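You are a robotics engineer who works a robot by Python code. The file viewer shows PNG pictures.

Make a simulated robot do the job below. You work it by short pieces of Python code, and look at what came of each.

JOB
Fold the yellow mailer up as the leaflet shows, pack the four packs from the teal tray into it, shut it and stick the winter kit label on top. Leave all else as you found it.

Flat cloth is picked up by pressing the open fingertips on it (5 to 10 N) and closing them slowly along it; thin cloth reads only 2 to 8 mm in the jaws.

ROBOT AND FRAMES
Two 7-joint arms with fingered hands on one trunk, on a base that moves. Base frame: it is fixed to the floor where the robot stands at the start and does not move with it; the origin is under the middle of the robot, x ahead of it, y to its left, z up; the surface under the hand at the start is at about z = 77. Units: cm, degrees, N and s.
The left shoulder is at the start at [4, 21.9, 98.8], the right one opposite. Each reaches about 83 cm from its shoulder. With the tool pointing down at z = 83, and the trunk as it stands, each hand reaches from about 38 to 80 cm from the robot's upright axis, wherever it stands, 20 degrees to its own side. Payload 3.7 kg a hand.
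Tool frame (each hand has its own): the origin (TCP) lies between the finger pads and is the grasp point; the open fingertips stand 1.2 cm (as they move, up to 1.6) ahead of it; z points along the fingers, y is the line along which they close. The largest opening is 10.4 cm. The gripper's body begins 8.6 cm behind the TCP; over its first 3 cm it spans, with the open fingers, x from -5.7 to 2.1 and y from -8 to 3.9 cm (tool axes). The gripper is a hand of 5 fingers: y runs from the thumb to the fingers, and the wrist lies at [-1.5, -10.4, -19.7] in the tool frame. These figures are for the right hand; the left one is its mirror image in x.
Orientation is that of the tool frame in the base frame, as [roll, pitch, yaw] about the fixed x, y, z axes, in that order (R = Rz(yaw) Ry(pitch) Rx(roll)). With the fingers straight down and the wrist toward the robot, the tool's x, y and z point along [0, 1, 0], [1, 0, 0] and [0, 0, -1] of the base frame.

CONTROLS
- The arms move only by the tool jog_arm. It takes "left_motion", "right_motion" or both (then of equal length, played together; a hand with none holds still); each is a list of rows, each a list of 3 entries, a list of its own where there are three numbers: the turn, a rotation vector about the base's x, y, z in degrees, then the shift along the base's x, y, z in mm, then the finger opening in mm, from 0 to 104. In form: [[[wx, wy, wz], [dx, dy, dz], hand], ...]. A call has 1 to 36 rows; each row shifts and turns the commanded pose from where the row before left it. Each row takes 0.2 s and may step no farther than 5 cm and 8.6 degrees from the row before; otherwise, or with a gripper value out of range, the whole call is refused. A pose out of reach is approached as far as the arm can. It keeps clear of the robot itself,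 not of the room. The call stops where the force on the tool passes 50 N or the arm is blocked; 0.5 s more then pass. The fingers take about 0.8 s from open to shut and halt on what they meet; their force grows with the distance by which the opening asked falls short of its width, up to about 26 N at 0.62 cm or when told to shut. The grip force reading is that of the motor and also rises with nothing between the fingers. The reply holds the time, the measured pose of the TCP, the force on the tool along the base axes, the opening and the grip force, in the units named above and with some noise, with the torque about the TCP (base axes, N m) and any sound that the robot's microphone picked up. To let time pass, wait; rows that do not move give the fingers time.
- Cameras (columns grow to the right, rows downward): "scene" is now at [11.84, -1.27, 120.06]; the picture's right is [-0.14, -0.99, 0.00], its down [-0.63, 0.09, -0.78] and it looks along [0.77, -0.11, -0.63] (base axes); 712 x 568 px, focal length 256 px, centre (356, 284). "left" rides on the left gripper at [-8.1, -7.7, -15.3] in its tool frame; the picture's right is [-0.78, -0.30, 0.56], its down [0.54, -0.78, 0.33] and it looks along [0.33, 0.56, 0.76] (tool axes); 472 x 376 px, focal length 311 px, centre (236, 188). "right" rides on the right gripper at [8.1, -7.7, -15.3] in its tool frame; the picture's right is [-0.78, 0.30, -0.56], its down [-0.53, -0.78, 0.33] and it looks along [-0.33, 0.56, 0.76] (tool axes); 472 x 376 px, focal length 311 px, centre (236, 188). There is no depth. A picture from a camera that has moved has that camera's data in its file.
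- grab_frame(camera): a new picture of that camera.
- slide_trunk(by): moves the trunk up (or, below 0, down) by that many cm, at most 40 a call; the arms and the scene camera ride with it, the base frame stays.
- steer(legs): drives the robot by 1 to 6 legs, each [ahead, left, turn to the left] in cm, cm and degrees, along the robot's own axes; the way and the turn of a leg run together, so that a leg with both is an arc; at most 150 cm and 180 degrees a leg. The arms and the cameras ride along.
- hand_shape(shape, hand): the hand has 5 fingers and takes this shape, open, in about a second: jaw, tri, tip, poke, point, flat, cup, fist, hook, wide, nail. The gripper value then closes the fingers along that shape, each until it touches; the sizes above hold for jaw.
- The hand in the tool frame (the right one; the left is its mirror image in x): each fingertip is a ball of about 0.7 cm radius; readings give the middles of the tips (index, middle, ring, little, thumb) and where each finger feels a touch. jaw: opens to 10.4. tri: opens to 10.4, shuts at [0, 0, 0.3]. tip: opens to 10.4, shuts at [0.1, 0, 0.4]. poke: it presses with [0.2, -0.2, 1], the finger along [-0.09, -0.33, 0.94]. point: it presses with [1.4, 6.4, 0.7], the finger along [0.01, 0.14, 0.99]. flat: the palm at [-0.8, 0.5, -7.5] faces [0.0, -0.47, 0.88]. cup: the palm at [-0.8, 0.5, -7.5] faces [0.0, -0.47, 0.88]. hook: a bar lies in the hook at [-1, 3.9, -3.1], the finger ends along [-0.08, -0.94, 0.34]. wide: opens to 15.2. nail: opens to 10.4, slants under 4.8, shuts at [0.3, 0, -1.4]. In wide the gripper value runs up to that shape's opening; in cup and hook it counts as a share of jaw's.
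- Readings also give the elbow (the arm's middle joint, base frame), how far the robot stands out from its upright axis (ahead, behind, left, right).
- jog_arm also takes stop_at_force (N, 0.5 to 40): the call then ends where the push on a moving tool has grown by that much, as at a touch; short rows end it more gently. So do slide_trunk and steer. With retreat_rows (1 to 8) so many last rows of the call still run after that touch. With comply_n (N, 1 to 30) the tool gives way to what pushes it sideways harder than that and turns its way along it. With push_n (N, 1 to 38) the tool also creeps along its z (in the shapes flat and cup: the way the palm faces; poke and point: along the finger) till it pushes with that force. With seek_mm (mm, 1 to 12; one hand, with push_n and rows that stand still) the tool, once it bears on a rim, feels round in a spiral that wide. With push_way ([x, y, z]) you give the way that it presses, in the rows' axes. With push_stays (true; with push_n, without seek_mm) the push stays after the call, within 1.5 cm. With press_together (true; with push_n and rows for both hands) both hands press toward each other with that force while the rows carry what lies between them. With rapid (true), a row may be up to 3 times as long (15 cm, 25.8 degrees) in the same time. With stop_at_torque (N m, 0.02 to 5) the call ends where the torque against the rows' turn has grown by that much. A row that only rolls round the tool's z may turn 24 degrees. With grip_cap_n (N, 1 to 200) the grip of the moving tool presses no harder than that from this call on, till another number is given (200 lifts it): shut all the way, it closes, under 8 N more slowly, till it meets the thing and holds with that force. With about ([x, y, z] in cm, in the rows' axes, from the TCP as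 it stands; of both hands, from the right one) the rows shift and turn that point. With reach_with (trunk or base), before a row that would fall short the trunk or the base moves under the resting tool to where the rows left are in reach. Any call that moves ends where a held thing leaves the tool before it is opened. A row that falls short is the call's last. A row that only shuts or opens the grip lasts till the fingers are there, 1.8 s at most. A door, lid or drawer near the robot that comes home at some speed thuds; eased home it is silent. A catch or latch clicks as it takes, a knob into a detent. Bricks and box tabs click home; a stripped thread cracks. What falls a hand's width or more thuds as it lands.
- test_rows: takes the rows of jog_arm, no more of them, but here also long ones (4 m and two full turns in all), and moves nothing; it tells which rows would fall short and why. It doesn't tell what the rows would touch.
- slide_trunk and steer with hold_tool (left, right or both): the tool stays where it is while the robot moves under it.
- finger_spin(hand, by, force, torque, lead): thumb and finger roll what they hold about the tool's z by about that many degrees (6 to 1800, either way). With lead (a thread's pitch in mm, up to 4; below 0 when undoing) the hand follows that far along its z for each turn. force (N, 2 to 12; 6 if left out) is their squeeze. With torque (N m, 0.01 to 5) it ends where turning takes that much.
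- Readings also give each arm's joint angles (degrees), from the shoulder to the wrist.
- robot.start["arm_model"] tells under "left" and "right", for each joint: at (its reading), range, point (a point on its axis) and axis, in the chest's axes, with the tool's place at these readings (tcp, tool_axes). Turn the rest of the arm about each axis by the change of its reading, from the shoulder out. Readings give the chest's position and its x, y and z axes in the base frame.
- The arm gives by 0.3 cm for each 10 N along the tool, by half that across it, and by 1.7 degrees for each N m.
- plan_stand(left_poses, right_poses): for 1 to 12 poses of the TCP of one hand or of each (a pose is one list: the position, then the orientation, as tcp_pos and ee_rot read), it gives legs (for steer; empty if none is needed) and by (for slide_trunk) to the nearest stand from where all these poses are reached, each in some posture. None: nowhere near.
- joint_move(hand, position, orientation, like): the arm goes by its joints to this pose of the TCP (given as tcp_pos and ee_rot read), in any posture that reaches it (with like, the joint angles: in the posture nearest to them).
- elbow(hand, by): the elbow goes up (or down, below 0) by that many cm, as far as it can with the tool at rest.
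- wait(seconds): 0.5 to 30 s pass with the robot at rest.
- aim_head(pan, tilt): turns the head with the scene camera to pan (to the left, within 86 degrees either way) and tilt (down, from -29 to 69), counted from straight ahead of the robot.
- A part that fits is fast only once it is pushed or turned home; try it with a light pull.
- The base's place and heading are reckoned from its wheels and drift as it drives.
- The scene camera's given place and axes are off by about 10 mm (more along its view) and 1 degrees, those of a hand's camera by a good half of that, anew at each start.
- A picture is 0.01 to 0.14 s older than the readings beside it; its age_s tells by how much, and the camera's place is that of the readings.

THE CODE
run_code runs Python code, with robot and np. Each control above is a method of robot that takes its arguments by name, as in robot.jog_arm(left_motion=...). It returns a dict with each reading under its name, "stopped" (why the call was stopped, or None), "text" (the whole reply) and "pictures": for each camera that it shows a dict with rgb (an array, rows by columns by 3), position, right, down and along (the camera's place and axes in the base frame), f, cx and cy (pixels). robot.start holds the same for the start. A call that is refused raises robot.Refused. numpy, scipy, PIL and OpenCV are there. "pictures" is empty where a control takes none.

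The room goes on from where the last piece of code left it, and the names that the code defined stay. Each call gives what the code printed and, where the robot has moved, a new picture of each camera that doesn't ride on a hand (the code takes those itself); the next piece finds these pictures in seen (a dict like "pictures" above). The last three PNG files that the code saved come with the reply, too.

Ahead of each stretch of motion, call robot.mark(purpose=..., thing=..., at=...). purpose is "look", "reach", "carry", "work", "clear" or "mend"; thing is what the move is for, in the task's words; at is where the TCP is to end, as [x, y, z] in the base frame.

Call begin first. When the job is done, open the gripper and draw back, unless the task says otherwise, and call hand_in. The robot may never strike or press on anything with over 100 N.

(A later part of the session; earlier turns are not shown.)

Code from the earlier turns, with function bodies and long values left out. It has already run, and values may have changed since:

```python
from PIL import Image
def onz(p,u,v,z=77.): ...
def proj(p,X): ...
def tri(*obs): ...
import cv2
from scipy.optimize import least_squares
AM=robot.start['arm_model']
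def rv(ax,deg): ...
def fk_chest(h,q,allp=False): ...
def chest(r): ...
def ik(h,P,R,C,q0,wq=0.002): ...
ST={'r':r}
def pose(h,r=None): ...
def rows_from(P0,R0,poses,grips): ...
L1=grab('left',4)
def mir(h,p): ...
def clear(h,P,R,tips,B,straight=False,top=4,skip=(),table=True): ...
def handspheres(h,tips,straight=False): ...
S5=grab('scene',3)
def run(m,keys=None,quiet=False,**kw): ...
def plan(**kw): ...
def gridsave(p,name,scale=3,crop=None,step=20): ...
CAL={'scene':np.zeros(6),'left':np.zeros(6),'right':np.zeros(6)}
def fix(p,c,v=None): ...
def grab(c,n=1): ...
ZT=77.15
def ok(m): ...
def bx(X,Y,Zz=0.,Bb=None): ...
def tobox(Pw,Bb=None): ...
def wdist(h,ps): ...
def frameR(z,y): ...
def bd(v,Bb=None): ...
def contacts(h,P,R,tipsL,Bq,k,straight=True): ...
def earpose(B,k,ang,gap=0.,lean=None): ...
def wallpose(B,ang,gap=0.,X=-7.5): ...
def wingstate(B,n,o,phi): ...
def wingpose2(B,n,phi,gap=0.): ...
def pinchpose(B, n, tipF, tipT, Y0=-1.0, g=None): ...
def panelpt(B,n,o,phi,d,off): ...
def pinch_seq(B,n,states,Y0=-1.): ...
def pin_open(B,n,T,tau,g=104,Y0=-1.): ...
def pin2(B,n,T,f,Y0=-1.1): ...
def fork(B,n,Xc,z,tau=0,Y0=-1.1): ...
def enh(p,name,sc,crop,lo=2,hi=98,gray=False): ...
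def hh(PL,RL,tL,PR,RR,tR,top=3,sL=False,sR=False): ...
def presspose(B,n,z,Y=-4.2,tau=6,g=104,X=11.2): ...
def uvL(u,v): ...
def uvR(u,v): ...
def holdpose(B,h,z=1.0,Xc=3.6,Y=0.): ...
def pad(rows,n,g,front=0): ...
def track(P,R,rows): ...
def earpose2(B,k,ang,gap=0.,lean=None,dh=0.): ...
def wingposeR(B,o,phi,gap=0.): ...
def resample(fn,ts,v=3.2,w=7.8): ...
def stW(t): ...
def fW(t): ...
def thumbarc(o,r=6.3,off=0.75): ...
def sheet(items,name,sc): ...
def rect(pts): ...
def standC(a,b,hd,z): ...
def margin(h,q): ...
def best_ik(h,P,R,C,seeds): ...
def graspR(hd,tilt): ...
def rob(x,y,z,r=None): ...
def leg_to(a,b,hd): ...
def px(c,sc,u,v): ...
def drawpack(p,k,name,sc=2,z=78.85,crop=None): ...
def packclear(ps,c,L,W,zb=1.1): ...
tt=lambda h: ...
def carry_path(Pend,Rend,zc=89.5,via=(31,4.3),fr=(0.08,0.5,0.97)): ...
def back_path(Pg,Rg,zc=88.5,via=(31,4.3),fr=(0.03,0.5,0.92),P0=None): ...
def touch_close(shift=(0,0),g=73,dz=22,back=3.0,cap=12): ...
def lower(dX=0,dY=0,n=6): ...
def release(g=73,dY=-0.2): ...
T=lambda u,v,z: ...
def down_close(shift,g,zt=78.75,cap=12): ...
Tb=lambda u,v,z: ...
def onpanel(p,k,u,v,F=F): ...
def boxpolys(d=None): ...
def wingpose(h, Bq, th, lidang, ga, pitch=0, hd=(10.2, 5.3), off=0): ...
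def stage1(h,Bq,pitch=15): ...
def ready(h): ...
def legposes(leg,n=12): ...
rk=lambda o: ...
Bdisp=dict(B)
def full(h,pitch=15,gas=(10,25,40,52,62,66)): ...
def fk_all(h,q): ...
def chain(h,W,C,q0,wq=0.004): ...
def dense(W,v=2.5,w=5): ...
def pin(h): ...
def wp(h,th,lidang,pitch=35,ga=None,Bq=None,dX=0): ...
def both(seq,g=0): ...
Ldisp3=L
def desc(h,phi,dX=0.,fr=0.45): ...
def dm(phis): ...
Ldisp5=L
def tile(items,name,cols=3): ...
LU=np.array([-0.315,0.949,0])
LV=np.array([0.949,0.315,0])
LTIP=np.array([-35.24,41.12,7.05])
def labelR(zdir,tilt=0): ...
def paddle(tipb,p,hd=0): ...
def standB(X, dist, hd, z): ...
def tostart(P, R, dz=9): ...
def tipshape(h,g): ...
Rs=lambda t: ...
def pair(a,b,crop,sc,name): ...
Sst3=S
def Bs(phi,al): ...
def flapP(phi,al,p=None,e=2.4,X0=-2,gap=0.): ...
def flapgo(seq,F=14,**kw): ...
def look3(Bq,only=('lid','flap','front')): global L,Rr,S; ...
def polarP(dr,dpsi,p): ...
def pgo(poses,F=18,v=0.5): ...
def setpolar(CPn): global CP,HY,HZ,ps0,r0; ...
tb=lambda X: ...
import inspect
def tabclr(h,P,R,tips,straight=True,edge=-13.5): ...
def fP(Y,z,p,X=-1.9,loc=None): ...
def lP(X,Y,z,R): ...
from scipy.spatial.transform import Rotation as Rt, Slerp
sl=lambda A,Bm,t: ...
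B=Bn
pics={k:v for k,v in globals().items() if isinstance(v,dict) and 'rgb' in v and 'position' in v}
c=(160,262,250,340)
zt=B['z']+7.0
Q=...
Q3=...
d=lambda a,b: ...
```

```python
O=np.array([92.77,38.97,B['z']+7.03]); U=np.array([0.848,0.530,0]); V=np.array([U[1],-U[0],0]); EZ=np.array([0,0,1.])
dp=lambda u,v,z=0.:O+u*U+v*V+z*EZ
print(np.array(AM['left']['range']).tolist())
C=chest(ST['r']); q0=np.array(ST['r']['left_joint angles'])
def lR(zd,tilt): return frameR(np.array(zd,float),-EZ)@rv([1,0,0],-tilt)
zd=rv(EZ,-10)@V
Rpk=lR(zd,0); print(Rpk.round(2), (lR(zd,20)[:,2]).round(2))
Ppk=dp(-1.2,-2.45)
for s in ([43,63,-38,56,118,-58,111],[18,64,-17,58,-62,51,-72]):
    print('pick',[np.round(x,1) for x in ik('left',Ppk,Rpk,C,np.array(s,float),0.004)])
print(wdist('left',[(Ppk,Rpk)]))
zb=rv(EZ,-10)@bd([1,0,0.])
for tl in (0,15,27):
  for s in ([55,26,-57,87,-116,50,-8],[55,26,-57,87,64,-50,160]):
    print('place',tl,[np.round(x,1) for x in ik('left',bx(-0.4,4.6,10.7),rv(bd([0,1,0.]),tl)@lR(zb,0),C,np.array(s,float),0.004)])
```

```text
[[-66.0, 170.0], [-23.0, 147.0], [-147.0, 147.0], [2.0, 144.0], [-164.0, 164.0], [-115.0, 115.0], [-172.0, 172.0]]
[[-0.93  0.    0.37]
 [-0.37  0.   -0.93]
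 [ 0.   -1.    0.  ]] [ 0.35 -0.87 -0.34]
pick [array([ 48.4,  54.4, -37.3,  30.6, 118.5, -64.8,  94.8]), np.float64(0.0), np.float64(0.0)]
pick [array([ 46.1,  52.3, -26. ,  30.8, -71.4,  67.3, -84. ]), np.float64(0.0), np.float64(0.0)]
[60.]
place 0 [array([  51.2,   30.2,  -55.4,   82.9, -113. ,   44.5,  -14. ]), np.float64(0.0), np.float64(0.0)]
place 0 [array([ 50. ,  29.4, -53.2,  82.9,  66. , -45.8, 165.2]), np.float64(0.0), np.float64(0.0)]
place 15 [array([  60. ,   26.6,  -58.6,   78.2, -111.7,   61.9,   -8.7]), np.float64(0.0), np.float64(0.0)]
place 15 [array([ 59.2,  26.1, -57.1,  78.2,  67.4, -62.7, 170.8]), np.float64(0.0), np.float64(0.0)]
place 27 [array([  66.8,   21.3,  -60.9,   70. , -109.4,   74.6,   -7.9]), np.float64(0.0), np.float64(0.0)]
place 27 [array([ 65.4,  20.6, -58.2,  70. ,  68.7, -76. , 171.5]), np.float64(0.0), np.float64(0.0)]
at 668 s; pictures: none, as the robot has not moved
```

```python
for gy in (0,-10,-20):
    zb=rv(EZ,gy)@bd([1,0,0.]); Rk=lR(rv(EZ,gy)@V,0)
    print('gy',gy,'pick',ik('left',Ppk,Rk,C,np.array([43,63,-38,56,118,-58,111.]),0.004)[0].round(),wdist('left',[(Ppk,Rk)]))
    for tl,pit in ((0,0),(0,20),(15,15),(27,0)):
        Rp=rv(bd([1,0,0.]),pit)@rv(bd([0,1,0.]),tl)@lR(zb,0)
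        print('  place',tl,pit,[ik('left',bx(-0.4,4.6,11.5),Rp,C,np.array(s,float),0.004)[0].round().tolist() for s in ([55,26,-57,87,64,-50,160],[45,50,-80,87,64,-50,140],[65,10,-30,87,64,-50,160])])
Pl,Rl=pose('left')
Rpk=lR(rv(EZ,-10)@V,0); Ppre=Ppk-Rpk[:,2]*5+U*1.0+EZ*0.5
rvv=Rt.from_matrix(Rpk@Rl.T).as_rotvec(); print(np.degrees(rvv),np.degrees(np.linalg.norm(rvv)))
W=[(Pl+[0,0,4.],Rl),(bx(-10,3,20),sl(Rl,Rpk,0.2)),(bx(-24,16,23),sl(Rl,Rpk,0.5)),(bx(-37,31,18),sl(Rl,Rpk,0.82)),(Ppre+EZ*3-Rpk[:,2]*1,Rpk)]
m,ps=plan(left=W,gl=[104,104,60,30]); print(len(ps['left']),ok(m),wdist('left',ps['left']))
Q_,E_=chain('left',ps['left'],C,q0); print(Q_.round()[::2],E_.round(1))
```

```text
gy 0 pick [ 37.  61. -37.  51. 119. -48. 111.] [57.]
  place 0 0 [[37.0, 17.0, -31.0, 89.0, 41.0, -60.0, 171.0], [37.0, 17.0, -31.0, 89.0, 41.0, -60.0, 171.0], [37.0, 17.0, -31.0, 89.0, 41.0, -60.0, 171.0]]
  place 0 20 [[36.0, 18.0, -38.0, 93.0, 23.0, -57.0, 171.0], [36.0, 18.0, -38.0, 93.0, 23.0, -57.0, 171.0], [36.0, 18.0, -38.0, 93.0, 23.0, -57.0, 171.0]]
  place 15 15 [[42.0, 11.0, -34.0, 89.0, 23.0, -79.0, 171.0], [42.0, 11.0, -34.0, 89.0, 23.0, -79.0, 171.0], [42.0, 11.0, -34.0, 89.0, 23.0, -79.0, 171.0]]
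  place 27 0 [[51.0, 6.0, -29.0, 76.0, 34.0, -93.0, 171.0], [51.0, 6.0, -29.0, 76.0, 34.0, -93.0, 171.0], [51.0, 6.0, -29.0, 76.0, 34.0, -93.0, 171.0]]
gy -10 pick [ 48.  54. -37.  31. 118. -65.  95.] [60.]
  place 0 0 [[51.0, 30.0, -53.0, 84.0, 66.0, -47.0, 166.0], [56.0, 32.0, -62.0, 84.0, 70.0, -41.0, 169.0], [43.0, 23.0, -39.0, 84.0, 59.0, -55.0, 160.0]]
  place 0 20 [[50.0, 29.0, -56.0, 90.0, 43.0, -49.0, 170.0], [51.0, 30.0, -57.0, 90.0, 43.0, -48.0, 171.0], [43.0, 24.0, -43.0, 90.0, 40.0, -55.0, 162.0]]
  place 15 15 [[54.0, 22.0, -51.0, 85.0, 46.0, -70.0, 171.0], [54.0, 22.0, -51.0, 85.0, 46.0, -70.0, 171.0], [53.0, 21.0, -48.0, 85.0, 45.0, -72.0, 170.0]]
  place 27 0 [[65.0, 20.0, -56.0, 70.0, 68.0, -78.0, 171.0], [65.0, 20.0, -57.0, 70.0, 68.0, -78.0, 171.0], [61.0, 17.0, -47.0, 70.0, 61.0, -83.0, 169.0]]
gy -20 pick [ 62.  47. -41.   8. 115. -77.  79.] [63.]
  place 0 0 [[52.0, 28.0, -50.0, 76.0, 81.0, -52.0, 145.0], [57.0, 31.0, -60.0, 76.0, 87.0, -46.0, 146.0], [46.0, 22.0, -37.0, 76.0, 72.0, -60.0, 142.0]]
  place 0 20 [[55.0, 31.0, -59.0, 84.0, 60.0, -48.0, 153.0], [60.0, 33.0, -66.0, 84.0, 63.0, -44.0, 156.0], [48.0, 26.0, -45.0, 84.0, 55.0, -56.0, 147.0]]
  place 15 15 [[63.0, 26.0, -61.0, 79.0, 64.0, -65.0, 161.0], [67.0, 28.0, -69.0, 79.0, 69.0, -61.0, 163.0], [56.0, 22.0, -48.0, 79.0, 57.0, -72.0, 157.0]]
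  place 27 0 [[68.0, 19.0, -57.0, 61.0, 78.0, -79.0, 157.0], [72.0, 21.0, -67.0, 61.0, 86.0, -74.0, 157.0], [63.0, 15.0, -44.0, 61.0, 68.0, -85.0, 155.0]]
[  42.   -117.93 -124.18] 176.33175739576615
NOT IN REACH left hand would fall short: row 19, 20, 21, 22, 23, 24 (row 19: joint 7 at its end (1 is at the shoulder); short by 1.5 cm and 4.0 degrees; another posture of the arm reaches the last pose; with reach_with the robot looks for a place from which the rows are in reach)
left fingertips at the last pose, as now bent (base frame): [[89.2, 46.2, 82.6], [86.5, 50.6, 87.8], [84.6, 50.9, 88.1], [83.3, 51.0
24 False [50. 49. 48. 46. 44. 42. 41. 39. 38. 37. 36. 36. 36. 36. 37. 38. 39. 41. 44. 46. 49. 52. 56. 59.]
[[  72.   15.  -69.   77.   58.  -66.   18.]
 [  77.   20.  -70.   85.   61.  -70.    7.]
 [  80.   31.  -69.   97.   64.  -73.   -6.]
 [  81.   41.  -70.  105.   66.  -72.  -21.]
 [  81.   51.  -70.  111.   69.  -70.  -38.]
 [  80.   61.  -69.  114.   72.  -65.  -58.]
 [  78.   72.  -69.  116.   76.  -58.  -81.]
 [  75.   81.  -70.  114.   84.  -49. -109.]
 [  71.   88.  -73.  107.   98.  -40. -144.]
 [   3.   69.   10.   98.   90.  -59. -171.]
 [  -7.   87.   -3.   99.   90.  -31. -171.]
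 [ -65.  123.   -6.   56.   48.   57. -112.]] [0.  0.  0.  0.  0.  0.  0.  0.  0.  0.  0.  0.  0.  0.  0.  0.  0.  0.  0.9 4.1 6.8 8.8 0.1 3.6]
at 670 s; pictures: scene
```

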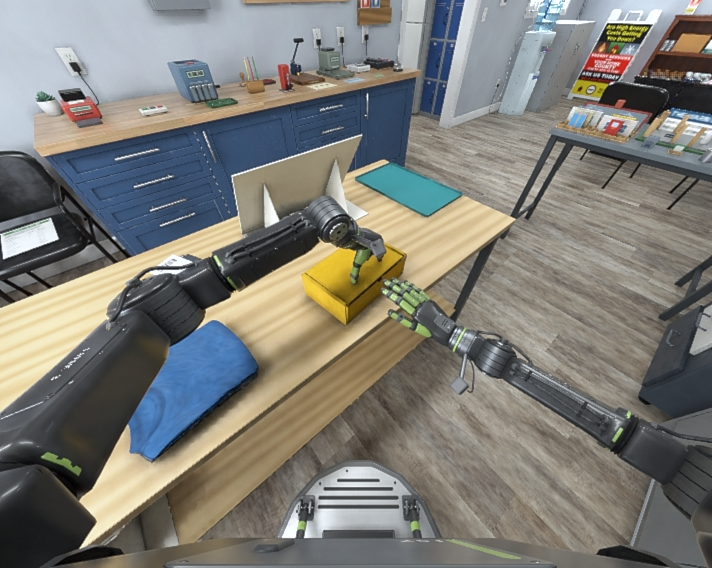

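```python
def fkw(h,q,C=None):
    c,Rc=C or chest(ST['r']); p,r=fk_chest(h,q); return c+Rc@p,Rc@r
Ppre=Ppk-Rpk[:,2]*6+U*0.5+EZ*2.0
qa,_,_=ik('left',Pl+[0,0,5.],Rl,C,q0,0.004); qb,e,ea=ik('left',Ppre,Rpk,C,np.array([48,54,-37,40,118,-60,100.]),0.004); print(qa.round(),qb.round(),e,ea)
JP=[fkw('left',qa+(qb-qa)*t) for t in np.linspace(0,1,9)]
for P_,R_ in JP: print(tobox(P_).round(1),(rv(EZ,-B['yaw'])@R_[:,2]).round(2),(rv(EZ,-B['yaw'])@R_[:,1]).round(2),'wrist',tobox(P_+R_@mir('left',[-1.5,-10.45,-19.7])).round(),'cam',tobox(P_+R_@mir('left',[8.7,-9.1,-17.6])).round())
def longrows(h,Ws,g=30):
    return rows_from(*pose(h),Ws,[g]*len(Ws))
zb=rv(EZ,-10)@bd([1,0,0.])
def placeR(tl,pit): return rv(bd([1,0,0.]),pit)@rv(bd([0,1,0.]),tl)@lR(zb,0)
for tl,pit in ((0,0),(0,20),(27,0)):
    Ws=JP+[(Ppk,Rpk),(Ppk+U*1+EZ*8-V*1,Rpk),(bx(-24,22,20),sl(Rpk,placeR(0,0),0.5)),(bx(-8,6,17),placeR(0,0)),(bx(-0.4,4.6,11.5),placeR(tl,pit))]
    print(tl,pit,robot.test_rows(left_motion=longrows('left',Ws))['text'][:330])
```

```text
[ 73.  15. -68.  77.  59. -67.  18.] [ 42.  62. -34.  36. 123. -68.  94.] 0.0004984321748983531 0.002605866124546232
[ 0.2 -4.4 13.5] [ 0.01  0.   -1.  ] [1.   0.01 0.01] wrist [-10.  -3.  33.] cam [ -9. -13.  31.]
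[-2.7  0.7 10.7] [-0.03 -0.29 -0.96] [ 0.95  0.3  -0.12] wrist [-13.   5.  30.] cam [-8. -5. 31.]
[-6.1  5.7  8.5] [ 0.05 -0.55 -0.83] [ 0.8   0.52 -0.29] wrist [-16.  12.  27.] cam [-9.  5. 30.]
[-9.9 11.   6.9] [ 0.22 -0.71 -0.67] [ 0.59  0.64 -0.49] wrist [-21.  19.  24.] cam [-12.  15.  28.]
[-14.3  16.6   5.9] [ 0.44 -0.75 -0.49] [ 0.35  0.65 -0.67] wrist [-28.  24.  22.] cam [-18.  25.  26.]
[-19.5  22.5   5.5] [ 0.67 -0.67 -0.33] [ 0.15  0.55 -0.82] wrist [-35.  29.  20.] cam [-26.  34.  23.]
[-25.8  28.5   5.8] [ 0.86 -0.47 -0.19] [ 0.    0.38 -0.93] wrist [-44.  33.  19.] cam [-37.  40.  20.]
[-33.   34.2   6.9] [ 0.98 -0.2  -0.08] [-0.04  0.18 -0.98] wrist [-52.  35.  19.] cam [-48.  45.  19.]
[-41.2  39.5   9. ] [ 1.    0.09 -0.  ] [-0. -0. -1.] wrist [-61.  36.  19.] cam [-60.  46.  18.]
0 0 every row is in reach
left fingertips at the last pose, as now bent (base frame): [[67.1, -3.1, 83.5], [65.5, 1.9, 88.8], [63.8, 2.6, 89.1], [62.5, 3.0, 89.2], [67.2, -2.8, 93.9]]
0 20 every row is in reach
left fingertips at the last pose, as now bent (base frame): [[68.7, -2.6, 83.8], [65.3, 1.8, 88.8], [63.6, 2.5, 88.6], [62.4, 3.0, 88.3], [65.4, -3.4, 93.7]]
27 0 every row is in reach
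left fingertips at the last pose, as now bent (base frame): [[66.4, -0.9, 83.9], [65.7, 1.2, 90.9], [64.0, 1.7, 91.7], [62.8, 2.0, 92.2], [67.9, -5.2, 93.2]]
at 672 s; pictures: scene
```

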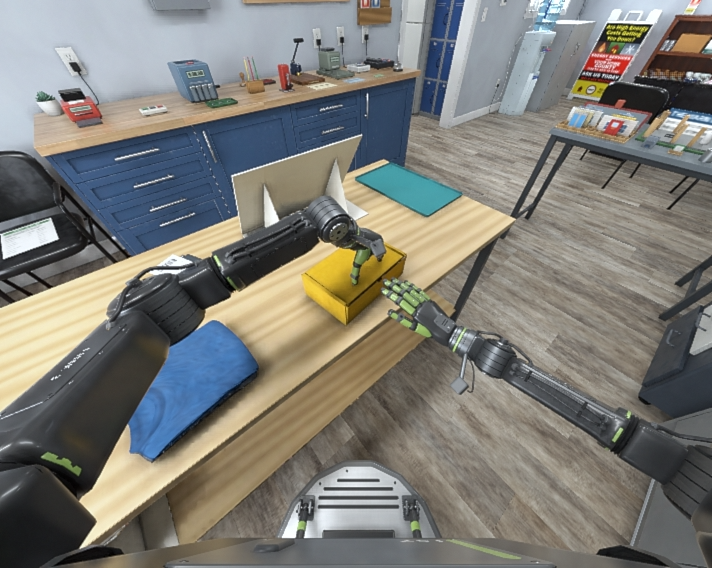

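```python
pos=[(0.2,-4.4,12.5),(-4.5,-2.3,15.5),(-11,1.5,16.8),(-17,6,17.2),(-23,11.5,17.2),(-29,18,16.8),(-35,25.5,15.8),(-39.8,33,13.2)]
W=[(bx(*p_),JP[i][1]) for i,p_ in enumerate(pos)]+[(Ppre,Rpk)]
m,ps=plan(left=W,gl=[104,104,80,50,30,30],v=3.6,w=7.5); print(len(ps['left']),wdist('left',ps['left']))
def dispclr(h,P,R,tips,skip=()):
    c,rad,nm=handspheres(h,tips); Wc=c@R.T+P-O; q=np.stack([Wc@U,Wc@V,Wc[:,2]],1)
    def bxd(lo,hi): return np.linalg.norm(np.maximum(np.maximum(np.array(lo)-q,q-np.array(hi)),0),axis=1)-rad
    out=[]
    for k,lo,hi in (('block',(-14.2,-5.9,-7.1),(-3.35,5.9,0)),('bar',(-3.35,-4.7,-0.5),(-2.45,4.7,0)),('label',(-11.6,-3.85,0),(0,3.85,0.03)),('table',(-99,-99,-9),(99,99,-7.1))):
        if k in skip: continue
        d_=bxd(lo,hi); i=d_.argmin(); out.append((round(float(d_[i]),1),k,nm[i]))
    return sorted(out)
B=Bs(91.5,90)
for (P_,R_),row in list(zip(ps['left'],m['left_motion']))[::2]+[((ps['left'][-1]),m['left_motion'][-1])]:
    t_=tipshape('left',row[2]); print(tobox(P_).round(1),dispclr('left',P_,R_,t_)[:2],clear('left',P_,R_,t_,B,top=1,table=False))
print(dispclr('left',Ppk,Rpk,tipshape('left',20)),dispclr('left',Ppk,Rpk,tipshape('left',0)))
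if ok(m):
    robot.mark(purpose='reach',thing='winter kit label',at=Ppre.round(1).tolist())
    r=run(m); S=grab('scene',3); La=grab('left',3); gridsave(La,'l.png',3); gridsave(S,'s.png',8,(285,180,455,340))
```

```text
26 [50. 50. 50. 49. 48. 47. 46. 46. 45. 45. 45. 45. 45. 45. 46. 46. 47. 48. 49. 51. 52. 54. 55. 57. 58. 59.]
[ 0.2 -4.4 12.4] [(11.4, 'table', 'thtip'), (37.7, 'block', 'thtip')] [(3.6, 'lid', 'thtip')]
[-1.9 -3.5 14.6] [(13.4, 'table', 'idxtip'), (35.8, 'block', 'palm')] [(5.5, 'lid', 'idxtip')]
[-5.5 -1.8 15.8] [(14.0, 'table', 'idxtip'), (31.9, 'block', 'palm')] [(6.1, 'lid', 'idxtip')]
[-9.5  0.6 16.6] [(14.3, 'table', 'idxtip'), (27.2, 'block', 'lit')] [(6.3, 'lid', 'idxtip')]
[-13.3   3.1  17. ] [(14.3, 'table', 'idxtip'), (22.4, 'block', 'lit')] [(6.2, 'lid', 'idxtip')]
[-17.    6.   17.2] [(14.1, 'table', 'idxtip'), (18.4, 'block', 'lit')] [(6.3, 'outL', 'idxtip')]
[-20.7   9.3  17.2] [(13.9, 'table', 'idxtip'), (14.7, 'block', 'palm')] [(9.5, 'outL', 'idxtip')]
[-24.5  13.   17.2] [(11.3, 'block', 'palm'), (13.0, 'label', 'palm')] [(14.2, 'outL', 'idxtip')]
[-28.3  17.2  16.9] [(8.1, 'block', 'idx'), (9.7, 'label', 'idx')] [(19.4, 'outL', 'idxtip')]
[-32.4  22.   16.4] [(5.4, 'block', 'idx'), (6.2, 'label', 'idx')] [(25.1, 'outL', 'idxtip')]
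[-36.2  27.2  15.4] [(4.6, 'block', 'idx'), (5.5, 'label', 'idx')] [(30.9, 'outL', 'idxtip')]
[-39.6  32.4  13.5] [(4.0, 'block', 'idx'), (5.4, 'bar', 'idx')] [(36.4, 'outL', 'thtip')]
[-41.   37.2  10.8] [(2.7, 'block', 'idxtip'), (3.4, 'bar', 'idxtip')] [(40.5, 'outL', 'idxtip')]
[-41.2  39.5   9. ] [(3.5, 'block', 'idxtip'), (3.5, 'label', 'idxtip')] [(42.2, 'outL', 'idxtip')]
[(1.0, 'bar', 'idxtip'), (1.0, 'label', 'idxtip'), (1.3, 'block', 'mid'), (2.3, 'table', 'idx')] [(0.0, 'label', 'idxtip'), (0.5, 'bar', 'idxtip'), (1.3, 'block', 'mid'), (2.9, 'table', 'idx')]
time: 679.6 | left_tcp_pos: [88.9, 46.55, 85.72] | left_ee_rot: [-89.8, 0.1, -158.5] | left_ft_force: [0.0, 0.1, -0.2] | left_moment: [-0.01, 0.02, 0.01] | left_gripper_width: 3.08 | left_finger_force: 0.1 | left_joint angles: [41.4, 61.5, -31.6, 34.5, 121.6, -69.1, 92.9] | left joints allow a turn about the tool's z of: [120.0, 0.0] | robot x, y, heading: [11.21, 28.43, -32.8] | chest position: [11.25, 28.45, 112.84] | stops so far: 1, the hardest at 53 N
at 680 s; pictures: scene, l.png, s.png
```

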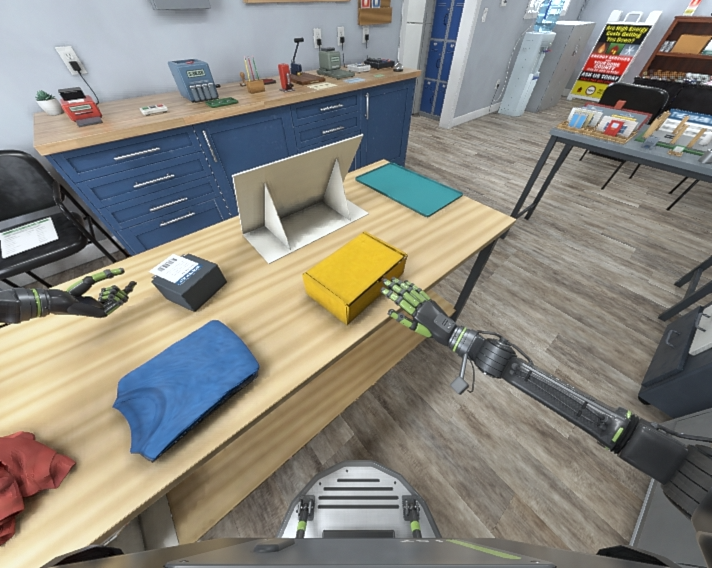

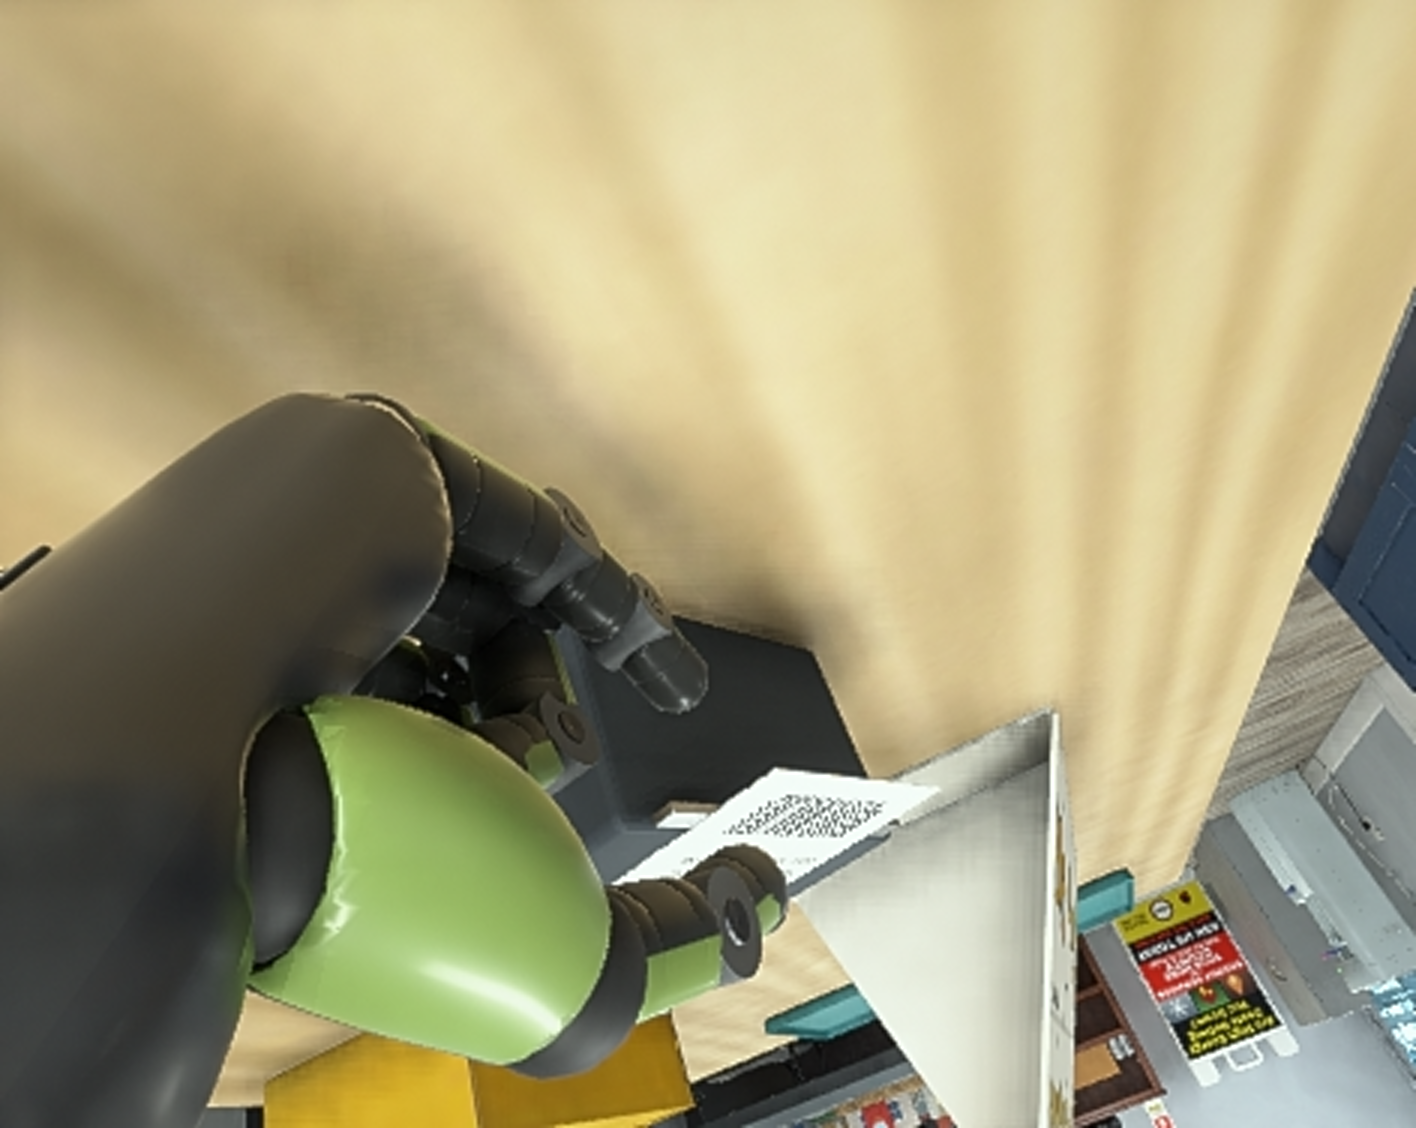

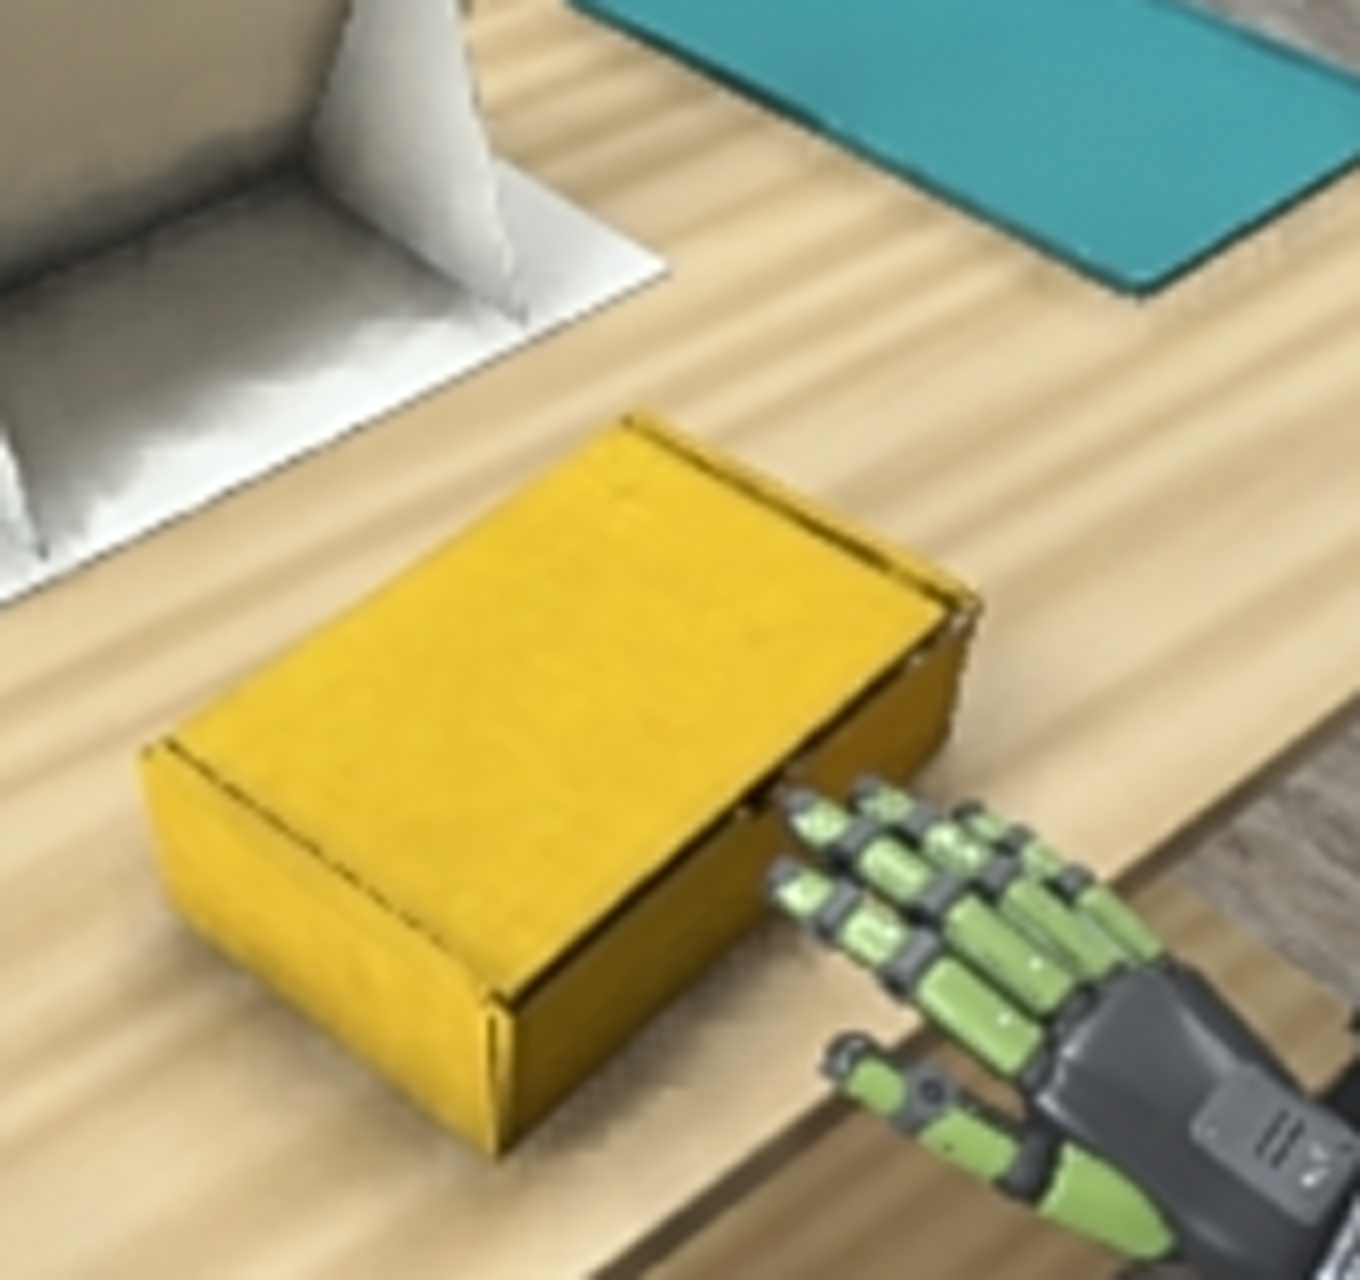

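```python
gridsave(La,'l.png',9,(170,190,330,320)); gridsave(S,'s.png',10,(100,235,240,325))
todp=lambda X:np.array([(X-O)@U,(X-O)@V,(X-O)[2]])
c=(160,262,250,340)
for nm,a,b in (('lfl',(775/3,768/3),px(c,14,95,435)),('lfr',(940/3,787/3),px(c,14,395,188)),('bfl',(620/3,830/3),px(c,14,138,572))):
    X,res=tri((La,*a),(Sst3,*b)); print(nm,todp(X).round(2),res,'onz',todp(onz(La,*a,z=O[2])).round(2))
print('gfr',todp(onz(La,815/3,652/3,z=ZT)).round(2)); P,R=pose('left'); print(todp(P),todp(La['position']),tt('left'))
```

```text
lfl [-0.84 -4.07  0.61] [0.03, 0.03] onz [-1.78 -2.65  0.  ]
lfr [-0.78  3.51  0.66] [0.0, 0.0] onz [-1.77  5.59  0.  ]
bfl [-4.42 -6.05  0.46] [0.12, 0.12] onz [-5.41 -4.93  0.  ]
gfr [-4.48  6.57 -7.1 ]
[ 0.74 -8.48  1.47] [ 11.16 -21.57   8.53] [[-0.03  2.19  0.38]
 [ 0.84 -0.4  -4.67]
 [ 2.51 -0.74 -5.52]
 [ 3.57 -0.71 -6.11]
 [-0.05 -2.24  0.24]]
at 680 s; pictures: l.png, s.png
```

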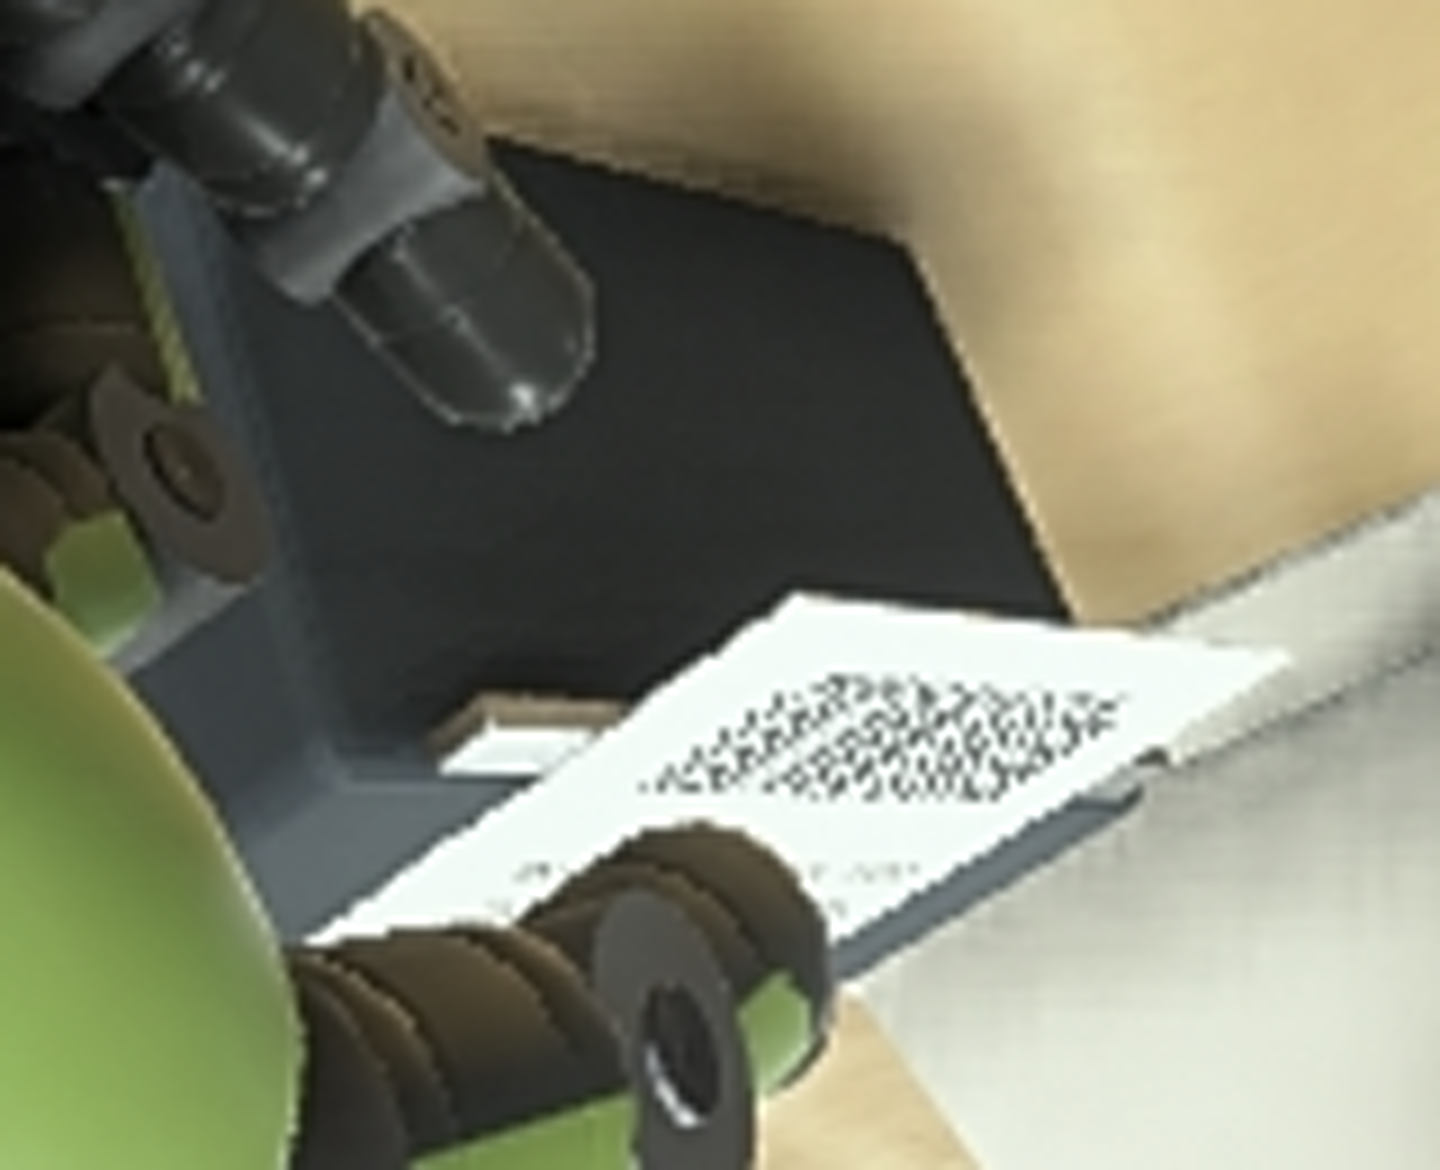

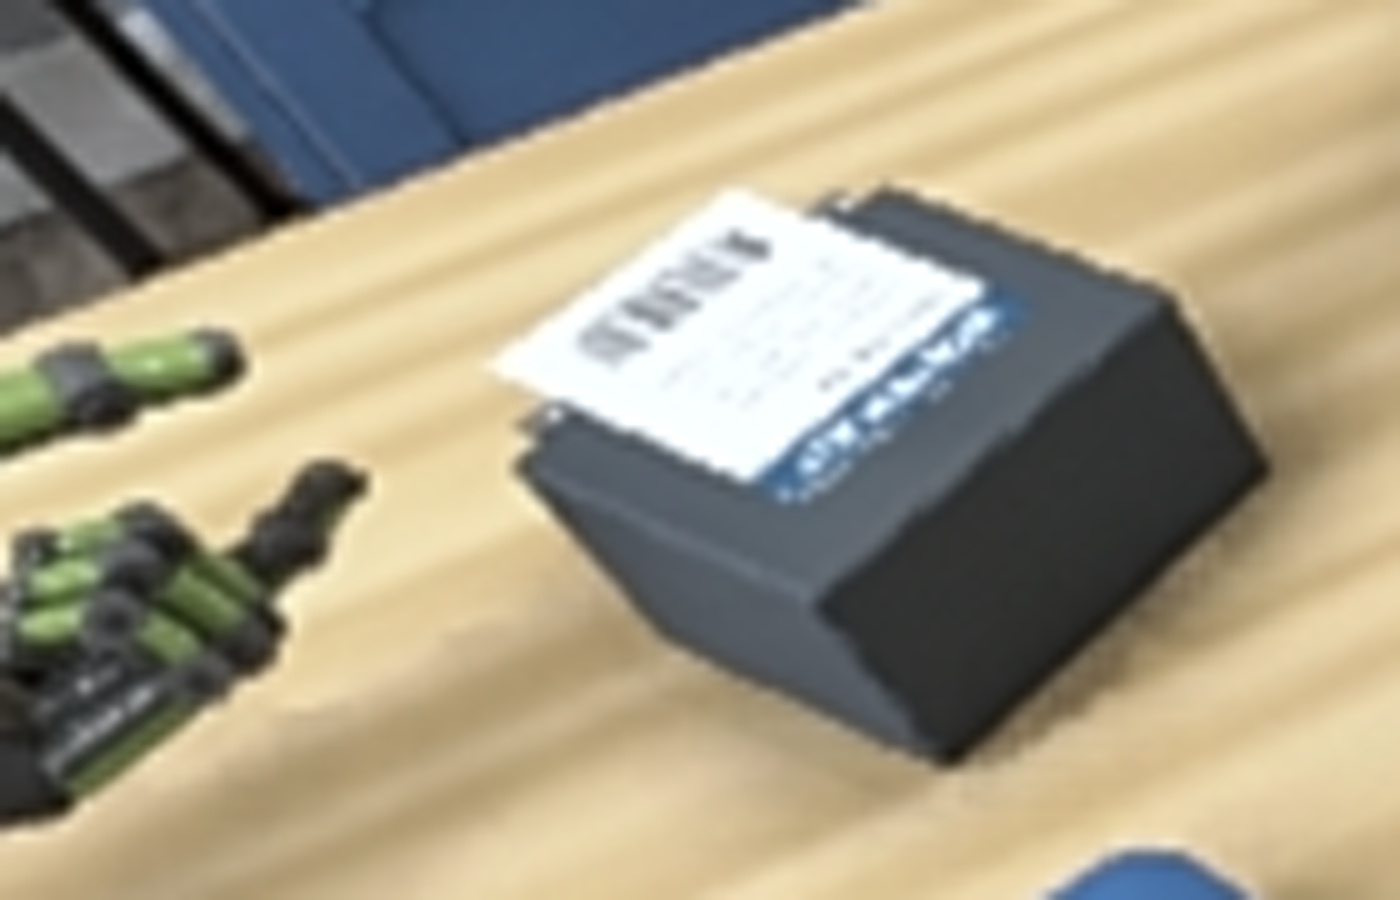

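```python
cl=(170,190,330,320); cs=(100,235,240,325)
oL={'lfl':(795,592),'lfr':(1295,655),'bfl':(328,778),'bfr':(1145,797),'gfr':(907,240),'barfl':(487,722)}
oS={'lfl':(492,368),'lfr':(735,185),'bfl':(513,465),'bfr':(888,183),'bnl':(815,605),'bnr':(1172,298),'gnl':(948,770),'gnr':(1270,465),'gfl':(668,640),'lnl':(795,505),'lnr':(1032,312)}
def model(v):
    du,dv,dz,yw,ov,H,zl,Wb,Db,bu,bv,LL=v[:12]; Uu=rv(EZ,yw)@U; Vv=rv(EZ,yw)@V; Oo=O+du*U+dv*V+dz*EZ
    f=lambda u,w,z:Oo+u*Uu+w*Vv+z*EZ
    return dict(lfl=f(0,-3.85,0),lfr=f(0,3.85,0),lnl=f(-LL,-3.85,0),lnr=f(-LL,3.85,0),bfl=f(-ov,-Wb/2,-zl),bfr=f(-ov,Wb/2,-zl),bnl=f(-ov-Db,-Wb/2,-zl),bnr=f(-ov-Db,Wb/2,-zl),gfl=f(-ov,-Wb/2,-H),gfr=f(-ov,Wb/2,-H),gnl=f(-ov-Db,-Wb/2,-H),gnr=f(-ov-Db,Wb/2,-H),barfl=f(-bu,-bv,-0.05))
v0=np.array([0,0,0,0,3.35,7.1,0.1,11.8,10.8,2.45,4.8,11.6,0,0,0.]); sg=np.array([3,3,3,5,.5,.4,.15,.2,.3,.5,.5,.2,1,1,1.])
P,R=pose('left')
def f(v):
    M=model(v); off=v[12:]; out=[]
    for k,uv in oL.items(): out+=list((proj(La,M[k])-px(cl,9,*uv))/0.8)
    for k,uv in oS.items(): out+=list((proj(S,M[k]+off)-px(cs,10,*uv))/0.6)
    for i,uv in ((0,(335,487)),(4,(215,358))): out+=list((proj(S,P+R@tt('left')[i]+off)-px(cs,10,*uv))/0.8)
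    return np.array(out+list((v-v0)/sg))
s=least_squares(f,v0,loss='soft_l1'); print(s.x.round(2)); print(s.fun.round(1)); print(np.sqrt(np.diag(np.linalg.inv(s.jac.T@s.jac))).round(2))
for i in (0,4): print(i,proj(La,P+R@tt('left')[i])*3)
```

```text
[-0.81 -0.2   0.63  0.32  3.41  7.33  0.12 11.81 10.76  2.4   5.07 11.42  0.67  0.29 -0.68]
[ 0.   0.3  0.1 -0.8 -0.  -1.2 -0.2  0.3 -0.5  1.3  0.1  0.1 -0.6  0.1  0.2  1.2 -0.6 -0.3 -0.4  0.2 -0.6 -1.3  0.1 -0.9  0.4  0.2  0.4  1.1 -0.5
  0.   0.6 -0.5  0.8 -0.7  0.4  0.2  0.   1.7 -0.3 -0.1  0.2  0.1  0.1  0.6  0.2  0.1 -0.1 -0.1  0.5 -0.9  0.7  0.3 -0.7]
[0.08 0.12 0.06 0.33 0.08 0.13 0.07 0.11 0.17 0.14 0.15 0.18 0.64 0.25 0.44]
0 [680.58 659.22]
4 [747.04 862.95]
at 680 s; pictures: none, as the robot has not moved
```

```python
O=O+s.x[0]*U+s.x[1]*V+s.x[2]*EZ; U=rv(EZ,s.x[3])@U; V=np.array([U[1],-U[0],0]); print(O,U)
def ovl(p,name,scale,crop,circles=(),polys=()):
    im=np.asarray(p['rgb']).astype(np.uint8)[crop[1]:crop[3],crop[0]:crop[2]]; im=cv2.resize(im,None,fx=scale,fy=scale,interpolation=cv2.INTER_CUBIC)
    pp=lambda X:tuple(np.clip((proj(p,X)-crop[:2])*scale,-9000,9000).round().astype(int).tolist())
    for X,rr in circles: cv2.circle(im,pp(X),int(rr*p['f']/((X-p['position'])@p['along'])*scale),(0,255,255),1,cv2.LINE_AA)
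    for pl in polys:
        for a,b in zip(pl,list(pl[1:])+[pl[0]]): cv2.line(im,pp(a),pp(b),(255,0,0),1,cv2.LINE_AA)
    Image.fromarray(im).save(name)
lab=lambda:[dp(0,-3.85),dp(0,3.85),dp(-11.5,3.85),dp(-11.5,-3.85)]
tipsW=lambda h:[(pose(h)[0]+pose(h)[1]@t,0.7) for t in tt(h)]
ovl(La,'l.png',8,(160,170,330,330),tipsW('left'),[lab()]); ovl(La['raw'],'l2.png',8,(160,170,330,330),tipsW('left'),[lab()]); print(CAL)
```

```text
[91.98 38.71 84.88] [0.85 0.53 0.  ]
{'scene': array([-0.08,  0.3 ,  0.62,  0.2 , -0.2 ,  0.23]), 'left': array([ 0.09, -0.23,  0.85, -0.19,  0.27,  0.04]), 'right': array([ 0.24, -0.01,  1.72,  0.41, -0.03,  0.11])}
at 680 s; pictures: l.png, l2.png
```

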